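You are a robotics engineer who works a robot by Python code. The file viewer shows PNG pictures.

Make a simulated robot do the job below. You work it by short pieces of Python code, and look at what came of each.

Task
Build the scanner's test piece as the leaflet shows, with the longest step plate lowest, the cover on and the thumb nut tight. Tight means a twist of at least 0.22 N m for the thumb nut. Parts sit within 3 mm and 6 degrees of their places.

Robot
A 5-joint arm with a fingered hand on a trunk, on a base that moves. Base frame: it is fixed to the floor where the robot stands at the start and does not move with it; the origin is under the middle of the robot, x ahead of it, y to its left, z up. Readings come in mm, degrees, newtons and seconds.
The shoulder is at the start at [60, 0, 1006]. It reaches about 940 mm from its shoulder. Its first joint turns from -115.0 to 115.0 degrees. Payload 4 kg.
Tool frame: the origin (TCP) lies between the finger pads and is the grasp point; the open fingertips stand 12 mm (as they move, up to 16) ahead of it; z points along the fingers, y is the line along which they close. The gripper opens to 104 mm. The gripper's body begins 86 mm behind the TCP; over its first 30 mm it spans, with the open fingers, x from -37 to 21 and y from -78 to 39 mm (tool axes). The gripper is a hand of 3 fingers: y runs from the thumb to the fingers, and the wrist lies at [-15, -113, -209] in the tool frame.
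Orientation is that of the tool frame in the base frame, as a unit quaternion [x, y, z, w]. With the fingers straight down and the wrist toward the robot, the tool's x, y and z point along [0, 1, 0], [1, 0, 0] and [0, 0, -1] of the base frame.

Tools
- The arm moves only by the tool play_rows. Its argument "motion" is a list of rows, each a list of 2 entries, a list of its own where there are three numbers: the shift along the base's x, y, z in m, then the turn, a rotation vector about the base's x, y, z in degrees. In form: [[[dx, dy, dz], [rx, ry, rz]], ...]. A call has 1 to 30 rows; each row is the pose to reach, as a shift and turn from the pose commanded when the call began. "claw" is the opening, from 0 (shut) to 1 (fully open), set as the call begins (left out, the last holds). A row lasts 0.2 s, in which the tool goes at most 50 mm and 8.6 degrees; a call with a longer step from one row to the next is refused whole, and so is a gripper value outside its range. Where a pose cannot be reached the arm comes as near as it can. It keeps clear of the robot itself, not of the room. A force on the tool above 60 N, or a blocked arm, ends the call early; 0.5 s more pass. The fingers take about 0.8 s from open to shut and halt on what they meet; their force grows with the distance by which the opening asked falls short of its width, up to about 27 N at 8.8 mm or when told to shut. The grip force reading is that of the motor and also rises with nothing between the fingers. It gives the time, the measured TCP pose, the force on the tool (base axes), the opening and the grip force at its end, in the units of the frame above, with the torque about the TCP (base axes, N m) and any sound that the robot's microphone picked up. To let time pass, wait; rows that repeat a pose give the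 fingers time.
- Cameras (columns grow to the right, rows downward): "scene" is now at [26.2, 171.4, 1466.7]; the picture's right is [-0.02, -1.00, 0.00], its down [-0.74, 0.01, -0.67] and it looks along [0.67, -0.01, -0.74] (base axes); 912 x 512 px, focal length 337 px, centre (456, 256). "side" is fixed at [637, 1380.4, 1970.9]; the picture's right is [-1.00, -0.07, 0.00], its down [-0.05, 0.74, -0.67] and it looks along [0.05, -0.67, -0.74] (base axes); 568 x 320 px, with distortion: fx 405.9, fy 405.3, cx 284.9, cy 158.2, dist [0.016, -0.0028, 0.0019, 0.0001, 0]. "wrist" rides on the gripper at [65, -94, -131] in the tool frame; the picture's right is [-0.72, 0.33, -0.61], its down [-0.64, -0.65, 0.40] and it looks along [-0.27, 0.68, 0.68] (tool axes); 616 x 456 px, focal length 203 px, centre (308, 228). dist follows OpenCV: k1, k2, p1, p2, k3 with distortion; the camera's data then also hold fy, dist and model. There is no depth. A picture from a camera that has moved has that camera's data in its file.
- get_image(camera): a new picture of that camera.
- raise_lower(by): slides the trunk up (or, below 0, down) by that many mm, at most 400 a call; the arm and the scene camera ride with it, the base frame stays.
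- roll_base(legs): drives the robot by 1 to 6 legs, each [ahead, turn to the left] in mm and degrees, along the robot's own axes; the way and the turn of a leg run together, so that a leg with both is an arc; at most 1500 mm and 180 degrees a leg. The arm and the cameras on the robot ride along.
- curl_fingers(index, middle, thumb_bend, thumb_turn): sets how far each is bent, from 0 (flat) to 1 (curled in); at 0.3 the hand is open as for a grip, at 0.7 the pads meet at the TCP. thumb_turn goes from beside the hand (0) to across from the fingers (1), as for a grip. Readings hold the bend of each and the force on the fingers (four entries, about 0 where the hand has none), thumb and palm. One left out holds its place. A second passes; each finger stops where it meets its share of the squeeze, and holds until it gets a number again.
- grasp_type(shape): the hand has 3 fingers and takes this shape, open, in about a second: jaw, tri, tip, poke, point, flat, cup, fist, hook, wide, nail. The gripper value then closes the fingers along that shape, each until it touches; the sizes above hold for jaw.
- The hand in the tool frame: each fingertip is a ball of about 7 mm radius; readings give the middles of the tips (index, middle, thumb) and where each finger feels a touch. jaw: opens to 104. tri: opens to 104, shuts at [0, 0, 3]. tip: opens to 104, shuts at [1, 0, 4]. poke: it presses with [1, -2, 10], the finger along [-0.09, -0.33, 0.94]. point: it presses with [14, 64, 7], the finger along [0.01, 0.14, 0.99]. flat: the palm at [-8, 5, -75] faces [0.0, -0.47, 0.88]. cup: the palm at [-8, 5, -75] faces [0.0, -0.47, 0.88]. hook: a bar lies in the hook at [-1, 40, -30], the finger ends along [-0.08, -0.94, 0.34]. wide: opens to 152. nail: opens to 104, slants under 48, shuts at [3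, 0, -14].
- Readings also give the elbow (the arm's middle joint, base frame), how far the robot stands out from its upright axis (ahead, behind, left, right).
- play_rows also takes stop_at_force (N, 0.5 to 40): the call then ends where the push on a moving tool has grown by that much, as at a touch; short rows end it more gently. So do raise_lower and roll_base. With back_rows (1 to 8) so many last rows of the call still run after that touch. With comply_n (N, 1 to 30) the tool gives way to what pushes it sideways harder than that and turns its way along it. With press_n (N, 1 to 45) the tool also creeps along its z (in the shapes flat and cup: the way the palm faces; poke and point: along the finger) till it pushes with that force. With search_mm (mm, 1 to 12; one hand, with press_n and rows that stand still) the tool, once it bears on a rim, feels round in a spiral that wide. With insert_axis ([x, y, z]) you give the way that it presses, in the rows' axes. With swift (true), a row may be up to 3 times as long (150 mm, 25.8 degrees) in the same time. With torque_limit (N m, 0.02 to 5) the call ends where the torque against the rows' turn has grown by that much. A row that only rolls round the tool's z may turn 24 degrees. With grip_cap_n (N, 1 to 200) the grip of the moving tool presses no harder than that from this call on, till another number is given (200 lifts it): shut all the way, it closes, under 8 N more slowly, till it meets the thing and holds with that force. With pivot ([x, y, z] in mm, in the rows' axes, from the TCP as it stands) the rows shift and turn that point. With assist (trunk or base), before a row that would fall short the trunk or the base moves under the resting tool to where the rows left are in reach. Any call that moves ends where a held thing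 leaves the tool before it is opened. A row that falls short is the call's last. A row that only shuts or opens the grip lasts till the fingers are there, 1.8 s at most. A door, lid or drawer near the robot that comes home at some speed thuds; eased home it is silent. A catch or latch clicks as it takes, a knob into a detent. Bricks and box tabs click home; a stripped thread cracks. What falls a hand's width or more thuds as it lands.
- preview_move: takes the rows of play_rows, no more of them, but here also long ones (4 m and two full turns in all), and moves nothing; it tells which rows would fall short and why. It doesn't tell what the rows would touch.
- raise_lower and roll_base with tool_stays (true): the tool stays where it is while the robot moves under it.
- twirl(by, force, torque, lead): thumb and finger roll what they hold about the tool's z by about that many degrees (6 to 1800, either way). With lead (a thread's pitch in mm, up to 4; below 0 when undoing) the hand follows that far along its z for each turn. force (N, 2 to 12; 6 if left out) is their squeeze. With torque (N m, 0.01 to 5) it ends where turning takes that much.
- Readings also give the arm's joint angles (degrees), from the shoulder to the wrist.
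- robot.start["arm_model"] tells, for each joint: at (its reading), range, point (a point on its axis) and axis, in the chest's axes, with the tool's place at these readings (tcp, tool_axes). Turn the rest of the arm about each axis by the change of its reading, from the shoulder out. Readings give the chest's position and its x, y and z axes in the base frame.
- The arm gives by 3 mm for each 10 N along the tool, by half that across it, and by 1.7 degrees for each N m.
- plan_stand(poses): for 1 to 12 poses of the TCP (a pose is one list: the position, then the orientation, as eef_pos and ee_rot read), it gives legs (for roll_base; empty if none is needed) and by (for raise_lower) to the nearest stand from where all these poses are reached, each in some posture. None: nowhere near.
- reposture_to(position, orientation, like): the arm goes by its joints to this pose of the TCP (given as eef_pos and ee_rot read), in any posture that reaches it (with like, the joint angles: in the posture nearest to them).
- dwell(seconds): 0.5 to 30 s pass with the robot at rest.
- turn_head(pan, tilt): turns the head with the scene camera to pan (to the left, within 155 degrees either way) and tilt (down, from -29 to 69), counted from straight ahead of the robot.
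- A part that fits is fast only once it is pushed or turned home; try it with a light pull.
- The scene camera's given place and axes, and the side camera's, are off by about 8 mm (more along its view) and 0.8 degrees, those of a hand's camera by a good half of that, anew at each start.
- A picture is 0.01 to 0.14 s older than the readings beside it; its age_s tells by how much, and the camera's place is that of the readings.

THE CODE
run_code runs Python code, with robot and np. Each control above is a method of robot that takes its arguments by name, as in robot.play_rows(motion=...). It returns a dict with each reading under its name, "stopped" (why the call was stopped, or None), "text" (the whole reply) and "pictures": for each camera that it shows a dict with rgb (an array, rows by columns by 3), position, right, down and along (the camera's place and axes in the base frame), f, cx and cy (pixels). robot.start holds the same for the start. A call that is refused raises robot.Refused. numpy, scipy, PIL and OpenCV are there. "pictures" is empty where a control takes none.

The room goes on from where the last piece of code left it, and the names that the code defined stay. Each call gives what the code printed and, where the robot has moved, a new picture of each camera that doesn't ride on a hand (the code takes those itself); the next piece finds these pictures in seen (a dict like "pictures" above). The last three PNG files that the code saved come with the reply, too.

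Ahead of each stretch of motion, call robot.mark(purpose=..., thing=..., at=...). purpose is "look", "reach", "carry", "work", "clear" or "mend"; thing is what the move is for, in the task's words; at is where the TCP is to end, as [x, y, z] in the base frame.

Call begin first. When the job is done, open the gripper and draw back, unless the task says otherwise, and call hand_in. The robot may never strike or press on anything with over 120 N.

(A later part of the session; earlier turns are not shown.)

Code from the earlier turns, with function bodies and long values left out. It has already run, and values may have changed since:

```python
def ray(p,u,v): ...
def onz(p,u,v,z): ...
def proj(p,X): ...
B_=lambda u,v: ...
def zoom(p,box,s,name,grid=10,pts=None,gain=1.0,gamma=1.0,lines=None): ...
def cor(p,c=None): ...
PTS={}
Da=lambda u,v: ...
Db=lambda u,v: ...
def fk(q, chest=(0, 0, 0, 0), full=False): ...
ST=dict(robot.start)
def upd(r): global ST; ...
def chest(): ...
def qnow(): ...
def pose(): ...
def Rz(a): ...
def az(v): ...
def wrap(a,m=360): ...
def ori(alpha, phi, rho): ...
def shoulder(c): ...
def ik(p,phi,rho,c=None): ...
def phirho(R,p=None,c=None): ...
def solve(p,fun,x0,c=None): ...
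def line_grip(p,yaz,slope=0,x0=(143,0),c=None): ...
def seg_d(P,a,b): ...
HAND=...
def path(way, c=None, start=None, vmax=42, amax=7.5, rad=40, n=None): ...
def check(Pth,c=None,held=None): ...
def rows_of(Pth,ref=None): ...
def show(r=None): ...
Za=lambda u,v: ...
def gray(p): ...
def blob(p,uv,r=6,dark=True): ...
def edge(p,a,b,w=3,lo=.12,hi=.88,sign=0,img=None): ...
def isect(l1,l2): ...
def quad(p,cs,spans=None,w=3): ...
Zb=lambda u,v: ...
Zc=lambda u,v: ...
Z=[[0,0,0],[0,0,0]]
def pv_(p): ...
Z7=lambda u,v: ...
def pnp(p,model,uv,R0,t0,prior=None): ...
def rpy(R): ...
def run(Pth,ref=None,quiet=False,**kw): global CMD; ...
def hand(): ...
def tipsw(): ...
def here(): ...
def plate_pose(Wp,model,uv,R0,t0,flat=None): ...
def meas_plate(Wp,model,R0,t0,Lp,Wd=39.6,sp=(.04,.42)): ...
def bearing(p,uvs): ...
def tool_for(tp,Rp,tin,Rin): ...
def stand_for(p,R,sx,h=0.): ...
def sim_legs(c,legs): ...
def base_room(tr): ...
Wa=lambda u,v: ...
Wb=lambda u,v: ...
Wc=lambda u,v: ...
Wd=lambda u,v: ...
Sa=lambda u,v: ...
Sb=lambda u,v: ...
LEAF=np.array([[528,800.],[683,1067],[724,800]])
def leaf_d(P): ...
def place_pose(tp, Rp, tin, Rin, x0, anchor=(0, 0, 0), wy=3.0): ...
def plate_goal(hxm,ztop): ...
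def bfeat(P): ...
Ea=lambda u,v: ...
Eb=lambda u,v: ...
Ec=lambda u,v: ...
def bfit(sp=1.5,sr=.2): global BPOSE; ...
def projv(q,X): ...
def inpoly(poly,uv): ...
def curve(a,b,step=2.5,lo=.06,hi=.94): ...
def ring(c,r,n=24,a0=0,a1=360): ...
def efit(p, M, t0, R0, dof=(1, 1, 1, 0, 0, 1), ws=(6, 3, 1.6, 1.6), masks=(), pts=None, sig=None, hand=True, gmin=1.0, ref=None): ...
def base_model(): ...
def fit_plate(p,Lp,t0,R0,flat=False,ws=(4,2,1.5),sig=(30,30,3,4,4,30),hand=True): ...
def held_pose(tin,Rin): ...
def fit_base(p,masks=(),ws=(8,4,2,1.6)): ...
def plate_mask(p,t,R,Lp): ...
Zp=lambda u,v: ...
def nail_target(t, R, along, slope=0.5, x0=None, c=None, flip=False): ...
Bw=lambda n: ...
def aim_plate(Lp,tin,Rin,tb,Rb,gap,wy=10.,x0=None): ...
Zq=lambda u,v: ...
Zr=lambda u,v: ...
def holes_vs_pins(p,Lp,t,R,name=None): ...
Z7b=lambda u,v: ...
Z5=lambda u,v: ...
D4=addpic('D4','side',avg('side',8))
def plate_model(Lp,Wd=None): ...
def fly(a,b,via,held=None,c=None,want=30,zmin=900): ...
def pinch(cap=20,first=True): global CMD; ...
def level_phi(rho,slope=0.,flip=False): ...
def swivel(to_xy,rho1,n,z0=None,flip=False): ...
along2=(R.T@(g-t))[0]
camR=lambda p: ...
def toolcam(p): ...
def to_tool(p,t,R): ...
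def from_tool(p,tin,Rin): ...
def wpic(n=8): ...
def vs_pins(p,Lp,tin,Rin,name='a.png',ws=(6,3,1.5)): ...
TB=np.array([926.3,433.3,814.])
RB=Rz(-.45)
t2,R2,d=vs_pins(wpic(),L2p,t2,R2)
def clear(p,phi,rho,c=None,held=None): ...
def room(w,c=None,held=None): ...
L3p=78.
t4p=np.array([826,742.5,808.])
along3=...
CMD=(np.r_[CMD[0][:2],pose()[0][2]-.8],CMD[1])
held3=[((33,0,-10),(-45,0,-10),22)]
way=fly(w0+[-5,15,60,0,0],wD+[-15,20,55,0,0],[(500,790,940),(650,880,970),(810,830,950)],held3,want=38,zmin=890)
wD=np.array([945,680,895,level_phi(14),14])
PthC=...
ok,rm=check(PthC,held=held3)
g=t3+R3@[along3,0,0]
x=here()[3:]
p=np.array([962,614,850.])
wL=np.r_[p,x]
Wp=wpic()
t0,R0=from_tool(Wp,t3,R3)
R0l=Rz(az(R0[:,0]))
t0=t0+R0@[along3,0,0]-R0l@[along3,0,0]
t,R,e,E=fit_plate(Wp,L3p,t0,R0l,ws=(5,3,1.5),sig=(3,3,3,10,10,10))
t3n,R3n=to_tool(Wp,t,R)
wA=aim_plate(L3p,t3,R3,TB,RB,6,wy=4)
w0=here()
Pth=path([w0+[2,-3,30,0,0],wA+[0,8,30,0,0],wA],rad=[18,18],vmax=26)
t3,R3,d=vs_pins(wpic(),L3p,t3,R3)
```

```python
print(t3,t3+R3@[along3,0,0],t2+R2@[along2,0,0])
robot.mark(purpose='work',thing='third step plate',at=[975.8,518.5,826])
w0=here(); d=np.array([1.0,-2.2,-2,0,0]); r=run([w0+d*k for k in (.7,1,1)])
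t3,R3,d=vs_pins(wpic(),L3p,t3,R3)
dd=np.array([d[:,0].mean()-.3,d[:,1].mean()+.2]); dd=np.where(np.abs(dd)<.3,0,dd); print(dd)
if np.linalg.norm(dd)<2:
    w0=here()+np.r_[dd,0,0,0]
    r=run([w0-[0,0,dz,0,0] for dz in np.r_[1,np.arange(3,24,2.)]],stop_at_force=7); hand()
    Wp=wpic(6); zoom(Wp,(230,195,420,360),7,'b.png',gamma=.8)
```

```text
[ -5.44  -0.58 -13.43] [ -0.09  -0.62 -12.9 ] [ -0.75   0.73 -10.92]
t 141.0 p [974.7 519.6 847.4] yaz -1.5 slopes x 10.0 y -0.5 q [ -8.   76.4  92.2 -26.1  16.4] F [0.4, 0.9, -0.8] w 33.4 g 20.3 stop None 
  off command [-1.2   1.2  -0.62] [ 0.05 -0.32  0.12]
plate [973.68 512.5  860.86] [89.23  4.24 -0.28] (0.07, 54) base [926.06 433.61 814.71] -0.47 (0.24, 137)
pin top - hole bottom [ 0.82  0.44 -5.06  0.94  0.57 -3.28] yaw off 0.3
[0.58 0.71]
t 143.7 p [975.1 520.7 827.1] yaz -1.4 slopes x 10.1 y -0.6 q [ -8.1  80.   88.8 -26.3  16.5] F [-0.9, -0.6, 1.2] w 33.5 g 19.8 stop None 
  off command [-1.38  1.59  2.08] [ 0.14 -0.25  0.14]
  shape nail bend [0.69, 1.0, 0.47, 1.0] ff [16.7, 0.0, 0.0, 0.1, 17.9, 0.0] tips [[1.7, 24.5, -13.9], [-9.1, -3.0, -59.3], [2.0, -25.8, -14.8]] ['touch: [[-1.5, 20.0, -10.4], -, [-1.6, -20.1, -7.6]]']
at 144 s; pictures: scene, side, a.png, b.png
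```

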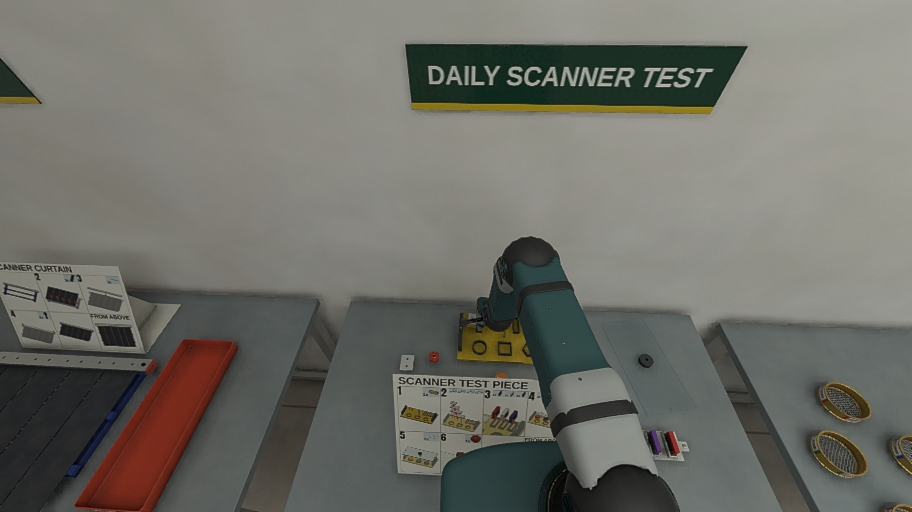

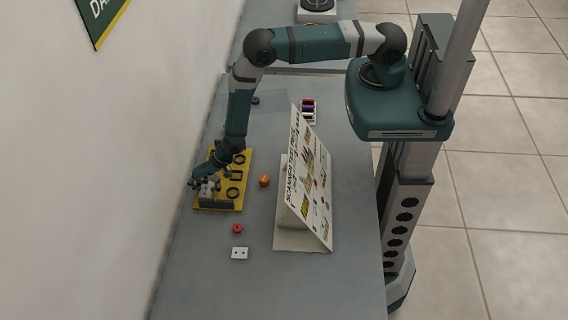

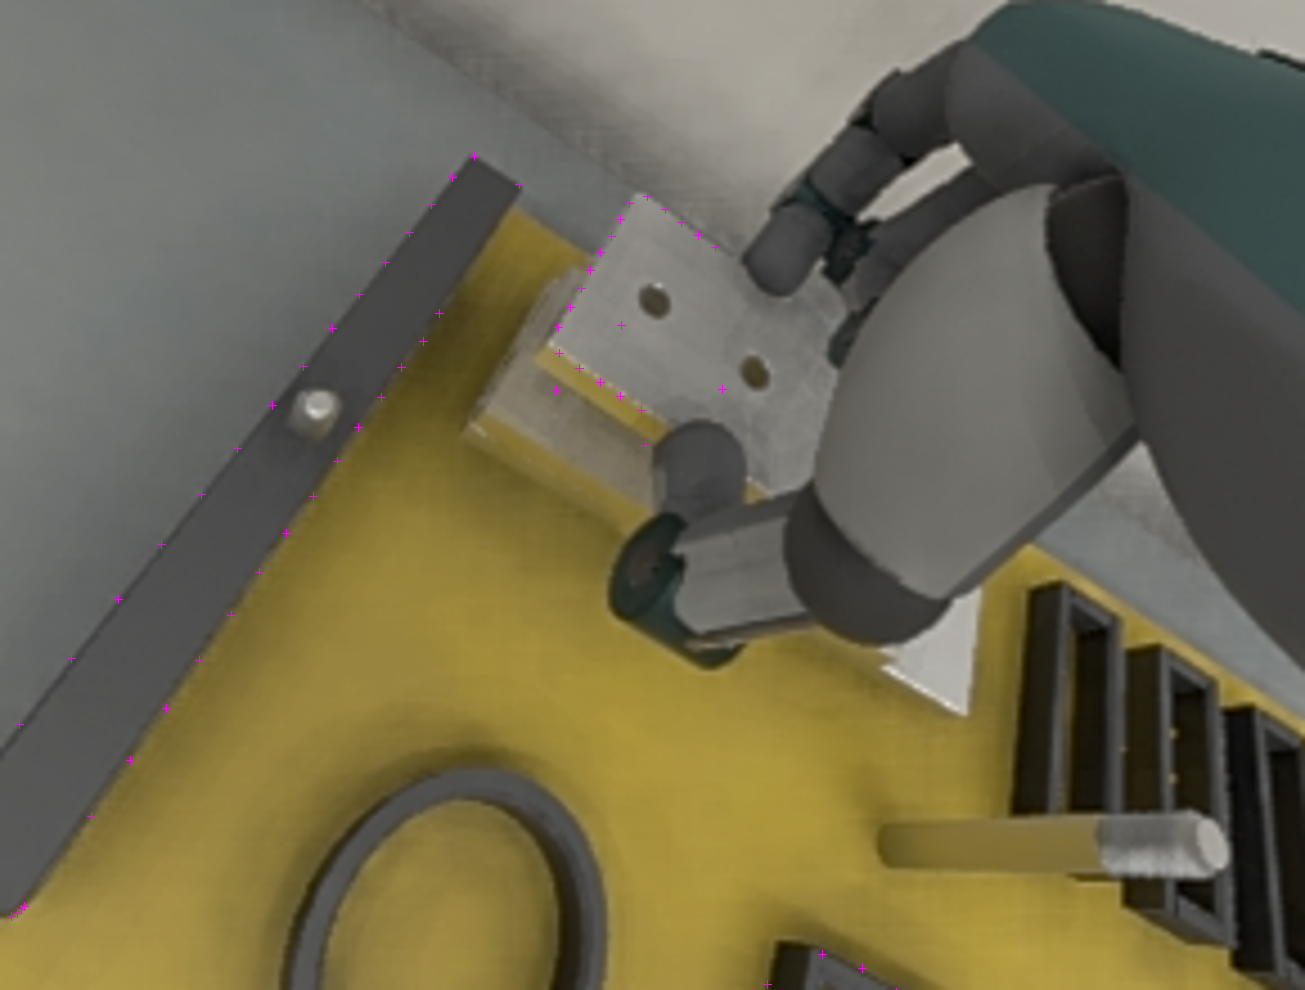

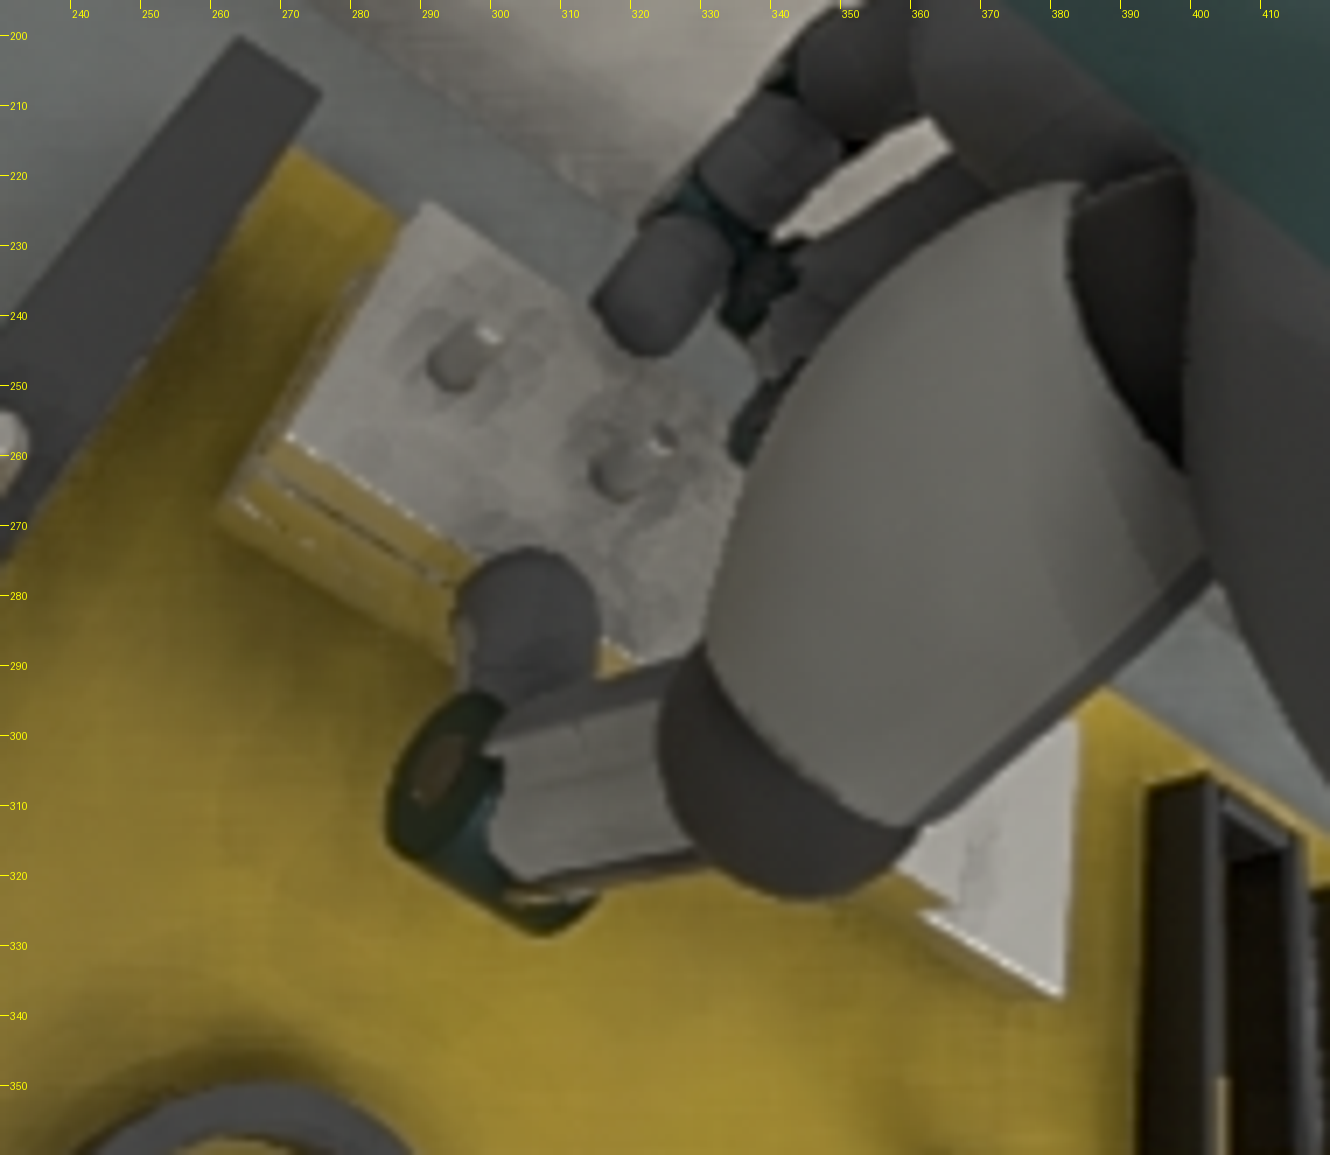

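```python
robot.mark(purpose='clear',thing='third step plate',at=[965,530,895])
w0=here()
r=run([w0+[0,0,dz,0,0] for dz in (-.5,0,1,3)],claw=50/104)
r=run(path([w0+[-1,0,36,0,0],w0+[-10,10,70,0,0]],vmax=30))
Wp=wpic(8); zoom(Wp,(150,200,410,420),5,'b.png',gamma=.8)
tb,Rb,eb,_=fit_base(Wp); print(tb,eb)
t,R,e,E=fit_plate(Wp,L3p,tb+Rb@[48,106.2+13.1-39,24],Rb@Rz(90),ws=(2,1.5),sig=(2,2,3,5,5,5)); print(Rb.T@(t-tb),rpy(R),e)
Dq=cor(D4); f0=onz(Dq,277.8,227.3,804); f1=onz(Dq,309,229.8,804); o,d=ray(Dq,288.3,208.3); ap=o+d*(f0[1]-o[1])/d[1]; print(f0,f1,ap,onz(Dq,283,170,804))
def leaf_d(P):
    Q=P[:,[0,2]]; board=np.hypot(seg_d(Q,LEAF[0],LEAF[1]),np.maximum(0,np.maximum(300-P[:,1],P[:,1]-724)))-3
    tr=np.array([[540,800.],[655,1010],[724,800]]); d=np.min([seg_d(Q,tr[i],tr[(i+1)%3]) for i in range(3)],0); ins=np.ones(len(P),bool)
    for i in range(3):
        e=tr[(i+1)%3]-tr[i]; ins&=(e[0]*(Q[:,1]-tr[i][1])-e[1]*(Q[:,0]-tr[i][0]))<0
    d[ins]=0; return np.minimum(board,np.hypot(d,np.maximum(0,np.maximum(355-P[:,1],P[:,1]-662))))
HAND[4]=('cam',(20,-94,-160),(68,-98,-135),20)
for skew in (25,30,35):
  for sl in (0,-3):
    w=nail_target(t4p,Rz(181.5-skew),0,x0=(140,-30),slope=sl); R=ik(w[:3],*w[3:])[1]; print(skew,sl,w,'t',round(np.degrees(np.arcsin(R[2,0]))),clear(w[:3],*w[3:]),clear(w[:3]+[15,10,40],*w[3:]))
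```

```text
t 145.5 p [974.4 520.2 829.6] yaz -1.5 slopes x 10.1 y -0.6 q [ -8.1  79.6  89.1 -26.3  16.5] F [0.0, 0.1, 0.0] w 50.2 g 0.1 stop None 
  off command [-2.08  1.09  1.58] [ 0.13 -0.24  0.06]
t 146.7 p [966.9 528.9 895. ] yaz -0.2 slopes x 9.8 y -0.6 q [ -9.2  68.6  99.5 -25.6  16.3] F [0.2, 0.1, 0.5] w 50.2 g 0.1 stop None 
  off command [ 0.42 -0.21 -0.02] [-0.1  -0.27  0.15]
[926.73 434.78 813.6 ] (0.17, 190)
[47.93 80.28 24.09] [88.6  -0.51 -1.33] (0.05, 79)
[710.93 638.86 804.  ] [606.4  641.96 804.  ] [675.95 638.86 916.62] [710.97 385.43 804.  ]
25 0 [829.13 741.8  795.25 138.72 -30.86] t -20 (0, 'fore', True) (19, 'fore', True)
25 -3 [828.75 741.46 795.16 142.02 -30.82] t -18 (7, 'fore', True) (27, 'fore', True)
30 0 [828.47 741.84 795.04 140.31 -24.79] t -16 (5, 'fore', True) (25, 'fore', True)
30 -3 [828.1  741.51 794.97 143.5  -24.75] t -14 (13, 'fore', True) (33, 'fore', True)
35 0 [827.89 741.97 794.89 141.48 -18.82] t -12 (9, 'fore', True) (29, 'fore', True)
35 -3 [827.52 741.64 794.85 144.58 -18.8 ] t -11 (17, 'fore', True) (38, 'fore', True)
at 147 s; pictures: scene, side, b.png
```

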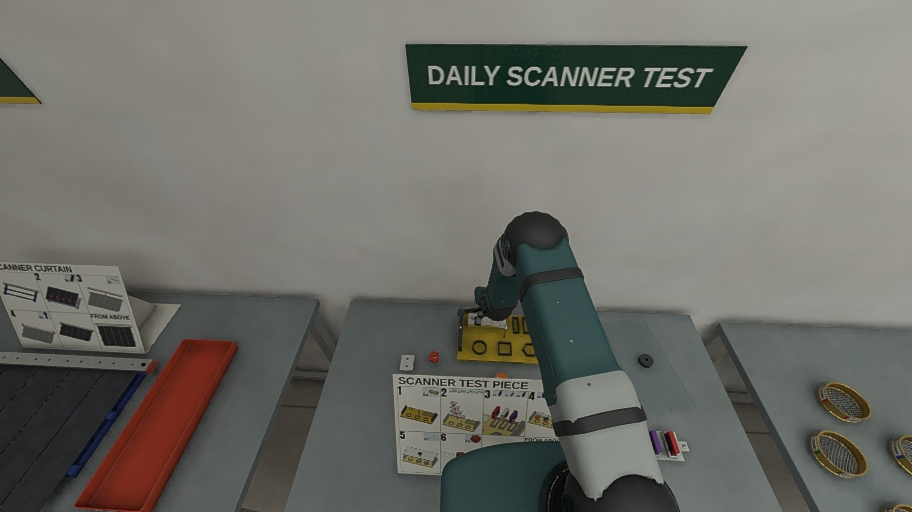

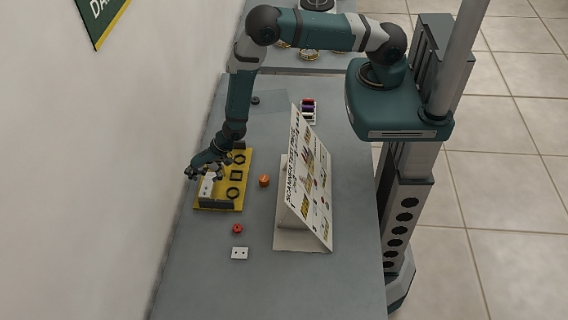

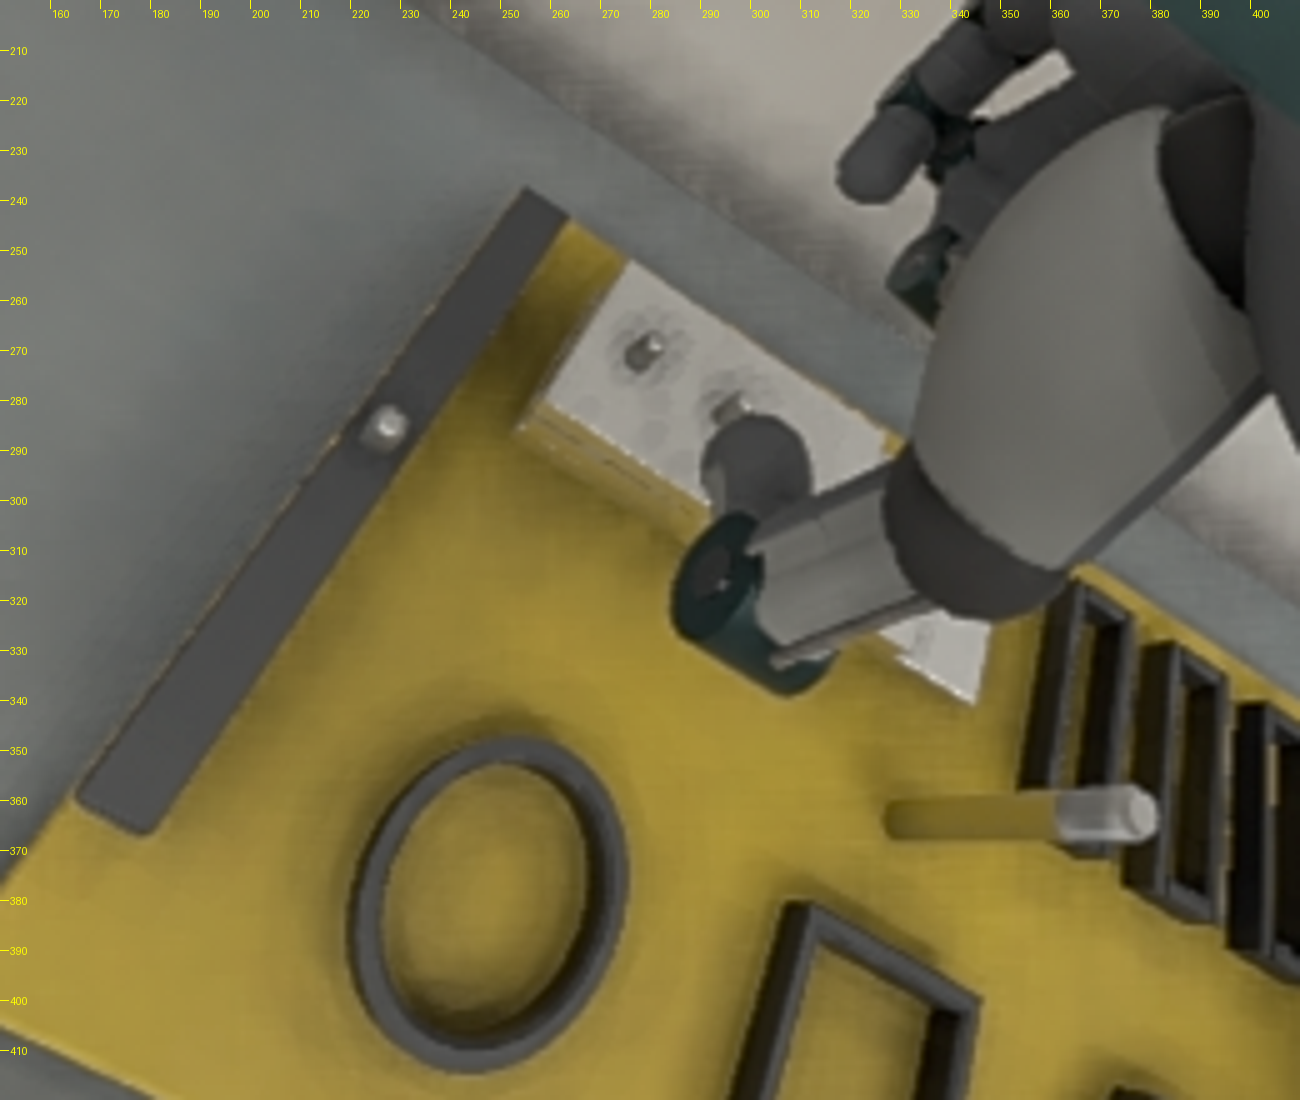

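```python
L4p=51.5; R4p=Rz(181.5)
def skew_target(t,R,skew=30,off=-6,slope=-3): return nail_target(t+R@[off,0,0],Rz(az(R[:,0])-skew),0,x0=(143,-25),slope=slope)
w4=skew_target(t4p,R4p); print(w4,clear(w4[:3],*w4[3:]))
wHov=w4+[14,8,42,0,0]
Pth=path([here()+[-15,60,10,0,-8],wHov+[22,-8,35,0,4],wHov],rad=[40,25]); ok,rm=check(Pth)
if ok and rm>25:
    robot.mark(purpose='reach',thing='shortest step plate',at=list(w4[:3]))
    r=run(Pth,claw=62/104); hand()
    Wp=wpic(); q=cor(Wp)
    zoom(Wp,(0,0,616,456),2,'a.png',grid=50,lines=[projv(q,plate_model(L4p)[1]@R4p.T+t4p)],pts=[proj(q,PTS['nut'])])
    t,R,e,E=fit_plate(Wp,L4p,t4p,R4p,flat=True,ws=(5,2.5,1.5)); print(t,rpy(R),e)
    zoom(Wp,(205,220,315,340),9,'b.png',gamma=.8,pts=E[::2])
```

```text
[834.14 741.64 794.99 143.39 -25.25] (17, 'fore', True)
rows 11 all reachable True least room (35, 'fing_wall') at [963.36 542.71 897.3  142.53  14.49] end q [-37.64  77.26  90.54 -24.4  -25.25]
t 149.3 p [847.8 750.5 837. ] yaz 61.3 slopes x -14.9 y -3.0 q [-37.7  77.4  90.5 -24.5 -25.5] F [1.2, 1.0, -0.3] w 61.9 g 0.1 stop None 
  off command [-0.34  0.86  0.01] [-0.04 -0.12  0.19]
  shape nail bend [0.49, 0.93, 0.38, 1.0] ff [0.1, 0.0, 0.0, 0.1, 0.1, 0.0] tips [[-0.1, 37.7, -2.7], [-9.0, -3.6, -47.4], [-0.8, -38.6, -3.9]] []
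[827.64 742.69 808.  ] [-178.79    0.      0.  ] (0.13, 120)
at 149 s; pictures: scene, side, a.png, b.png
```

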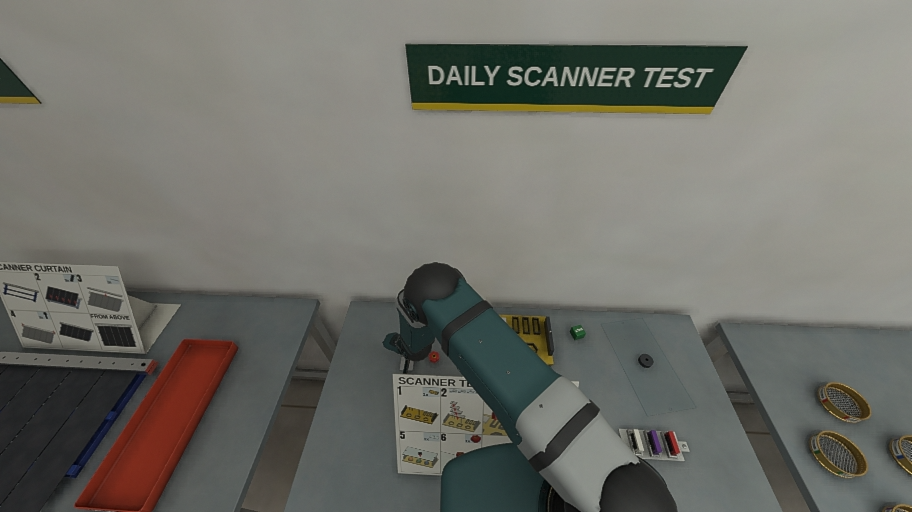

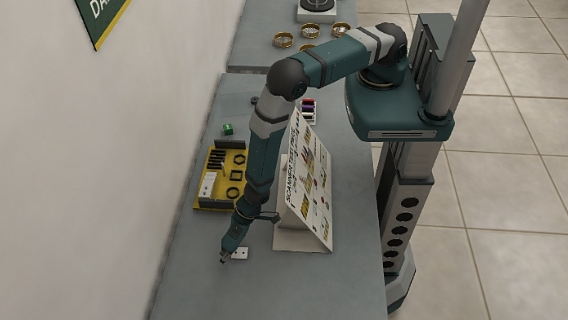

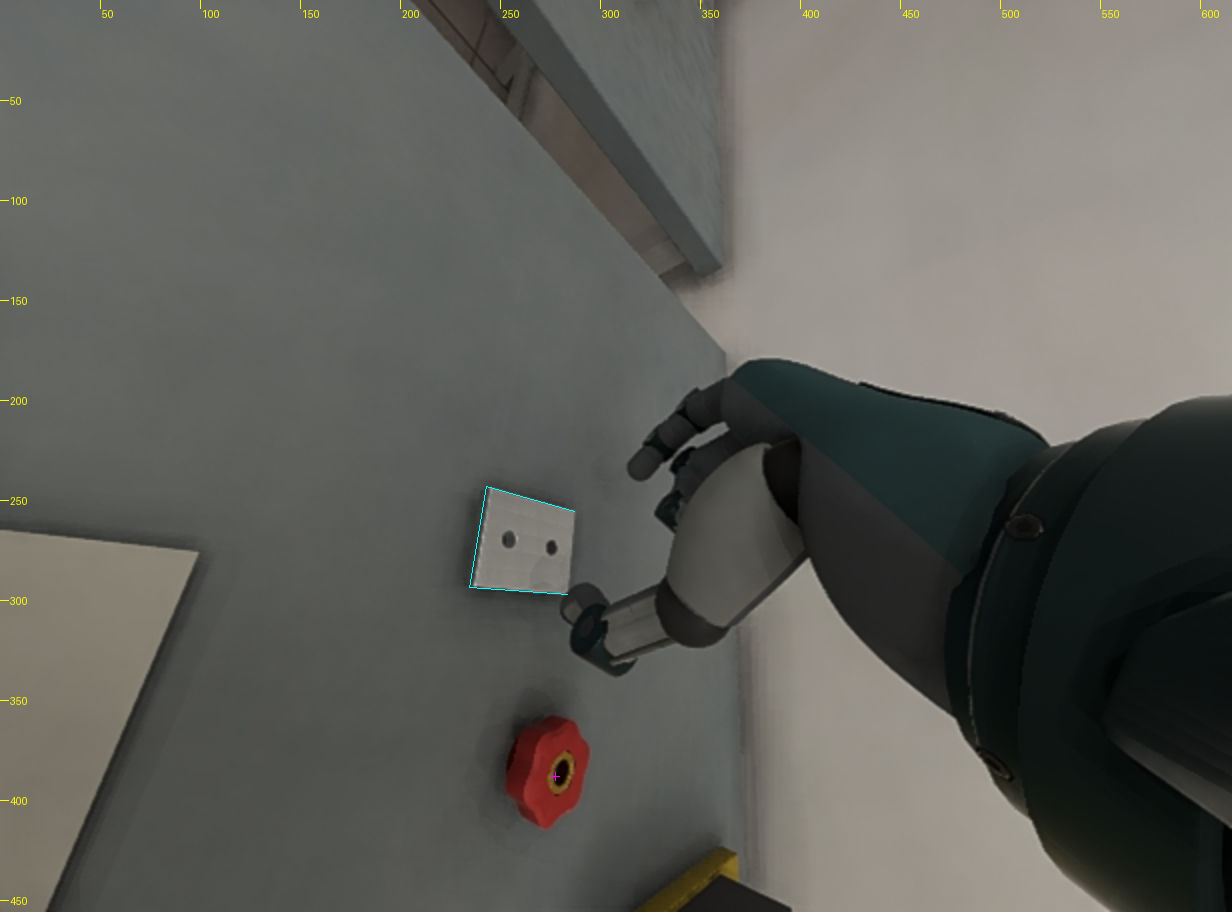

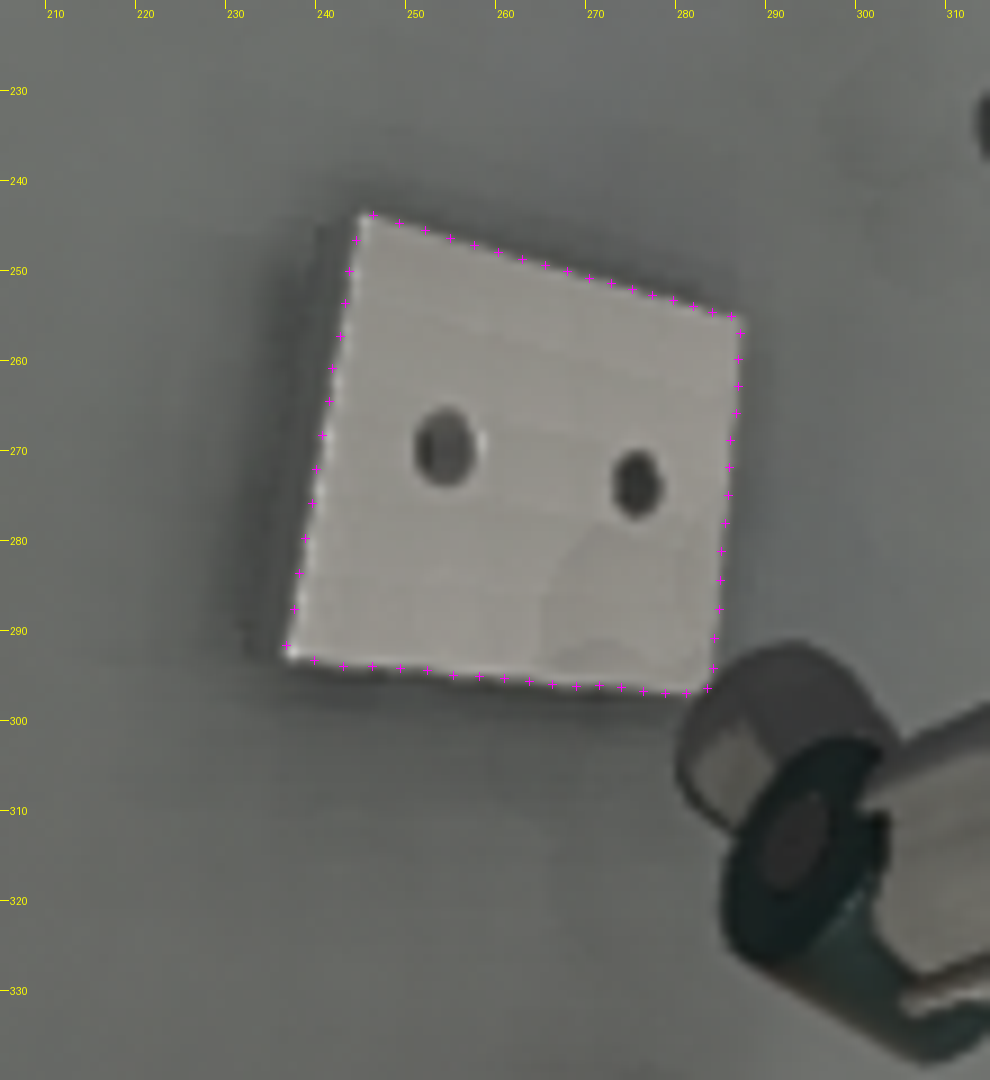

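```python
t4p,R4p=t,R; WN=Wp
w4=skew_target(t4p,R4p,30,-3,-2.5); print(w4,clear(w4[:3],*w4[3:]))
r=run(path([w4+[0,0,28,0,0],w4+[0,0,18,0,0]],vmax=20,rad=8),claw=58/104)
r=run([w4+[0,0,dz,0,0] for dz in (14,11,9,7,5,3,1,-1)],stop_at_force=2.5); hand(); print(tipsw())
if r['stopped'] and pose()[0][2]<808:
    r=upd(robot.play_rows(motion=[Z]*5,claw=50/104,press_n=3,insert_axis=[0,0,-1])); show(); hand()
    pinch(8)
Wp=wpic(6); zoom(Wp,(230,180,400,350),6,'b.png',gamma=.8)
```

```text
[832.8  741.81 794.98 142.96 -24.79] (15, 'fore', True)
t 150.4 p [831.  742.5 812.9] yaz 61.6 slopes x -14.9 y -2.3 q [-38.2  80.5  91.  -28.8 -24.9] F [-0.3, -0.5, 0.2] w 59.0 g 0.1 stop None 
  off command [-1.8   0.69 -0.08] [ 0.06 -0.34  0.38]
t 152.0 p [831.5 743.4 802.8] yaz 61.5 slopes x -14.8 y -2.0 q [-38.2  82.1  89.3 -28.9 -25. ] F [0.1, 0.6, 3.0] w 58.0 g 0.0 stop stopped in row 6: the force on the tool changed by as much as was asked; the commanded pose now lies on the row's line, as far along as the tool got 
  off command [-1.3   1.59  0.  ] [ 0.3  -0.41  0.31]
  shape nail bend [0.52, 0.93, 0.38, 1.0] ff [1.9, 0.1, 0.0, 0.1, 0.0, 0.0] tips [[0.2, 35.9, -6.5], [-9.1, -3.4, -47.3], [-1.0, -37.0, -7.1]] ['touch: [[3.2, 33.9, 1.7], -, -]']
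[[847.09 776.01 807.75]
 [827.77 743.51 850.94]
 [813.22 711.54 811.23]]
t 154.3 p [832.6 742.8 798.3] yaz 61.4 slopes x -14.9 y -2.3 q [-38.1  83.   88.5 -28.8 -25. ] F [0.2, 0.9, 1.0] w 35.6 g 1.2 stop None 
  shape nail bend [0.67, 0.96, 0.47, 1.0] ff [2.1, 0.1, 0.1, 0.1, 1.3, 0.0] tips [[1.4, 25.3, -13.5], [-9.2, -3.2, -53.1], [1.2, -25.5, -14.9]] ['touch: [[-0.3, 19.7, -10.1], -, [1.7, -19.5, -8.9]]']
t 158.1 p [831.5 742.  796.3] yaz 61.6 slopes x -14.9 y -2.3 q [-38.1  83.4  88.1 -28.9 -25. ] F [-0.5, 1.2, 3.1] w 35.1 g 8.4 stop None 
  shape nail bend [0.68, 1.0, 0.47, 1.0] ff [8.7, 0.0, 0.0, 0.0, 6.5, 0.1] tips [[1.9, 24.9, -13.8], [-8.8, -2.8, -57.8], [0.5, -26.3, -14.8]] ['touch: [[0.6, 20.2, -10.0], -, [2.4, -21.5, -11.2]]']
[[838.85 766.89 808.15]
 [825.66 744.61 854.48]
 [815.48 721.43 811.51]]
at 158 s; pictures: scene, side, b.png
```

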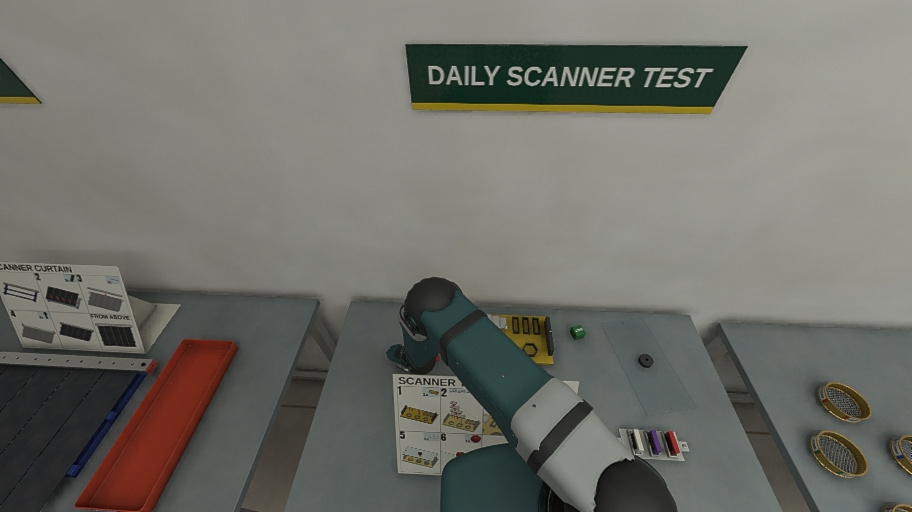

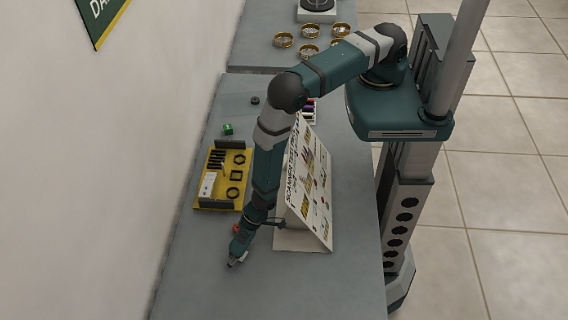

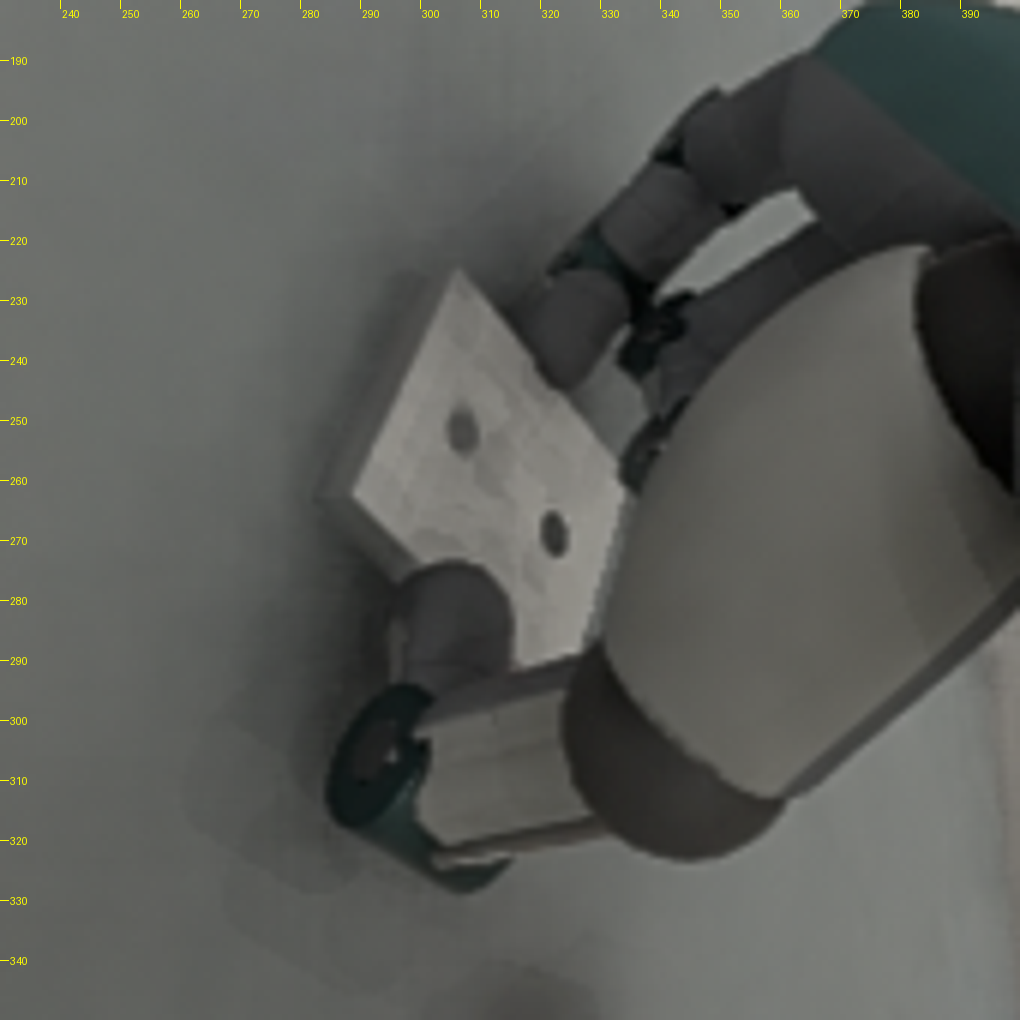

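```python
def fit_in_hand(Wp,Lp,along,flat=False):
    pt,Rt=toolcam(Wp); R=Rz(az(Rt[:,1])+90); t=pt+Rt@[0,0,-9.5]-R@[along,0,0]; t[2]=808
    t,R,e,E=fit_plate(Wp,Lp,t,R,ws=(6,3,1.5),flat=flat); g=R.T@(pt+Rt@[0,0,-9.5]-t); print(t,rpy(R),e,'pinch at',g); return t,R,E,g[0]
t,R,E,along4=fit_in_hand(Wp,L4p,0,True)
Pth=swivel((875,745),17,10); ok,rm=check(Pth)
robot.mark(purpose='work',thing='shortest step plate',at=list(Pth[-1][:3]))
r=run(Pth,press_n=2.5,insert_axis=[0,0,-1]); hand(); CMD=(np.r_[CMD[0][:2],pose()[0][2]-.8],CMD[1])
Wp=wpic(6); t,R,E,along4=fit_in_hand(Wp,L4p,along4); t4,R4=to_tool(Wp,t,R)
zoom(Wp,(230,180,400,350),6,'b.png',gamma=.8,pts=E[::3])
wA=aim_plate(L4p,t4,R4,TB,RB,6,wy=4); w0=here(); held4=[((26,0,-10),(-26,0,-10),22)]
Pth=path([w0+[0,0,15,0,0],w0+[15,-25,80,0,0],wA+[-5,35,38,0,0],wA+[0,0,14,0,0],wA],rad=[7,40,25,6],vmax=36); ok,rm=check(Pth,held=held4)
if ok and rm>14 and abs(rpy(R)[1])<4 and 30<ST['width']<40:
    r=upd(robot.play_rows(motion=[Z]*3,claw=0,grip_cap_n=18))
    robot.mark(purpose='carry',thing='shortest step plate',at=list(wA[:3]-[0,0,16]))
    r=run(np.vstack([[w0+[0,0,4,0,0]],Pth,Pth[-1:]])); hand()
    t4,R4,d=vs_pins(wpic(),L4p,t4,R4); print(t4)
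```

```text
[829.72 745.83 808.  ] [155.42   0.     0.  ] (0.05, 43) pinch at [ 0.88  0.78 -2.78]
rows 10 all reachable True least room (13, 'fore') at [835.98 742.26 795.32 140.81 -22.42] end q [-33.09  85.95  81.39 -25.58  17.  ]
t 160.6 p [873.9 747.4 795.7] yaz 23.6 slopes x 10.2 y 0.3 q [-33.1  86.   81.5 -25.8  16.6] F [-1.1, 1.2, 3.5] w 34.8 g 8.0 stop None 
  off command [-0.42  0.82  0.78] [-0.07 -0.37  0.47]
  shape nail bend [0.68, 0.98, 0.47, 1.0] ff [5.7, 0.0, 0.0, 0.0, 6.2, 0.1] tips [[1.6, 24.0, -14.3], [-8.9, -2.9, -55.1], [0.5, -26.3, -14.8]] ['touch: [[-0.3, 20.6, -11.1], -, [-0.5, -20.0, -11.0]]']
[874.22 745.43 805.78] [116.58   0.03  -0.87] (0.05, 42) pinch at [ 2.09  1.12 -2.3 ]
aim [973.84 530.42 851.49 142.37  20.05] left over yaw, pitch, roll [0.09 1.91 0.12]
rows 10 all reachable True least room (24, 'fing_wall') at [973.84 530.42 851.49 142.37  20.05] end q [ -8.96  76.    92.44 -26.07  20.05]
t 164.1 p [972.1 530.7 850.3] yaz -3.3 slopes x 12.2 y -0.8 q [ -9.   76.2  92.6 -26.6  20. ] F [1.1, -0.5, -0.8] w 34.2 g 8.0 stop None 
  off command [-1.74  0.28 -1.19] [ 0.06 -0.23 -0.01]
  shape nail bend [0.69, 1.0, 0.47, 1.0] ff [7.7, 0.1, 0.0, 0.0, 7.5, 0.0] tips [[1.6, 24.0, -14.3], [-9.2, -3.2, -58.2], [1.2, -25.8, -14.1]] ['touch: [[-1.6, 18.6, -9.7], -, [-0.5, -20.8, -10.3]]']
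plate [972.37 528.31 862.95] [89.42  2.44  0.03] (0.07, 43) base [926.8  434.22 814.66] -0.48 (0.27, 133)
pin top - hole bottom [ 3.15 -1.33 -5.82  3.19 -1.16 -4.79] yaw off 0.09
[ -1.11  -0.19 -12.72]
at 164 s; pictures: scene, side, b.png, a.png
```

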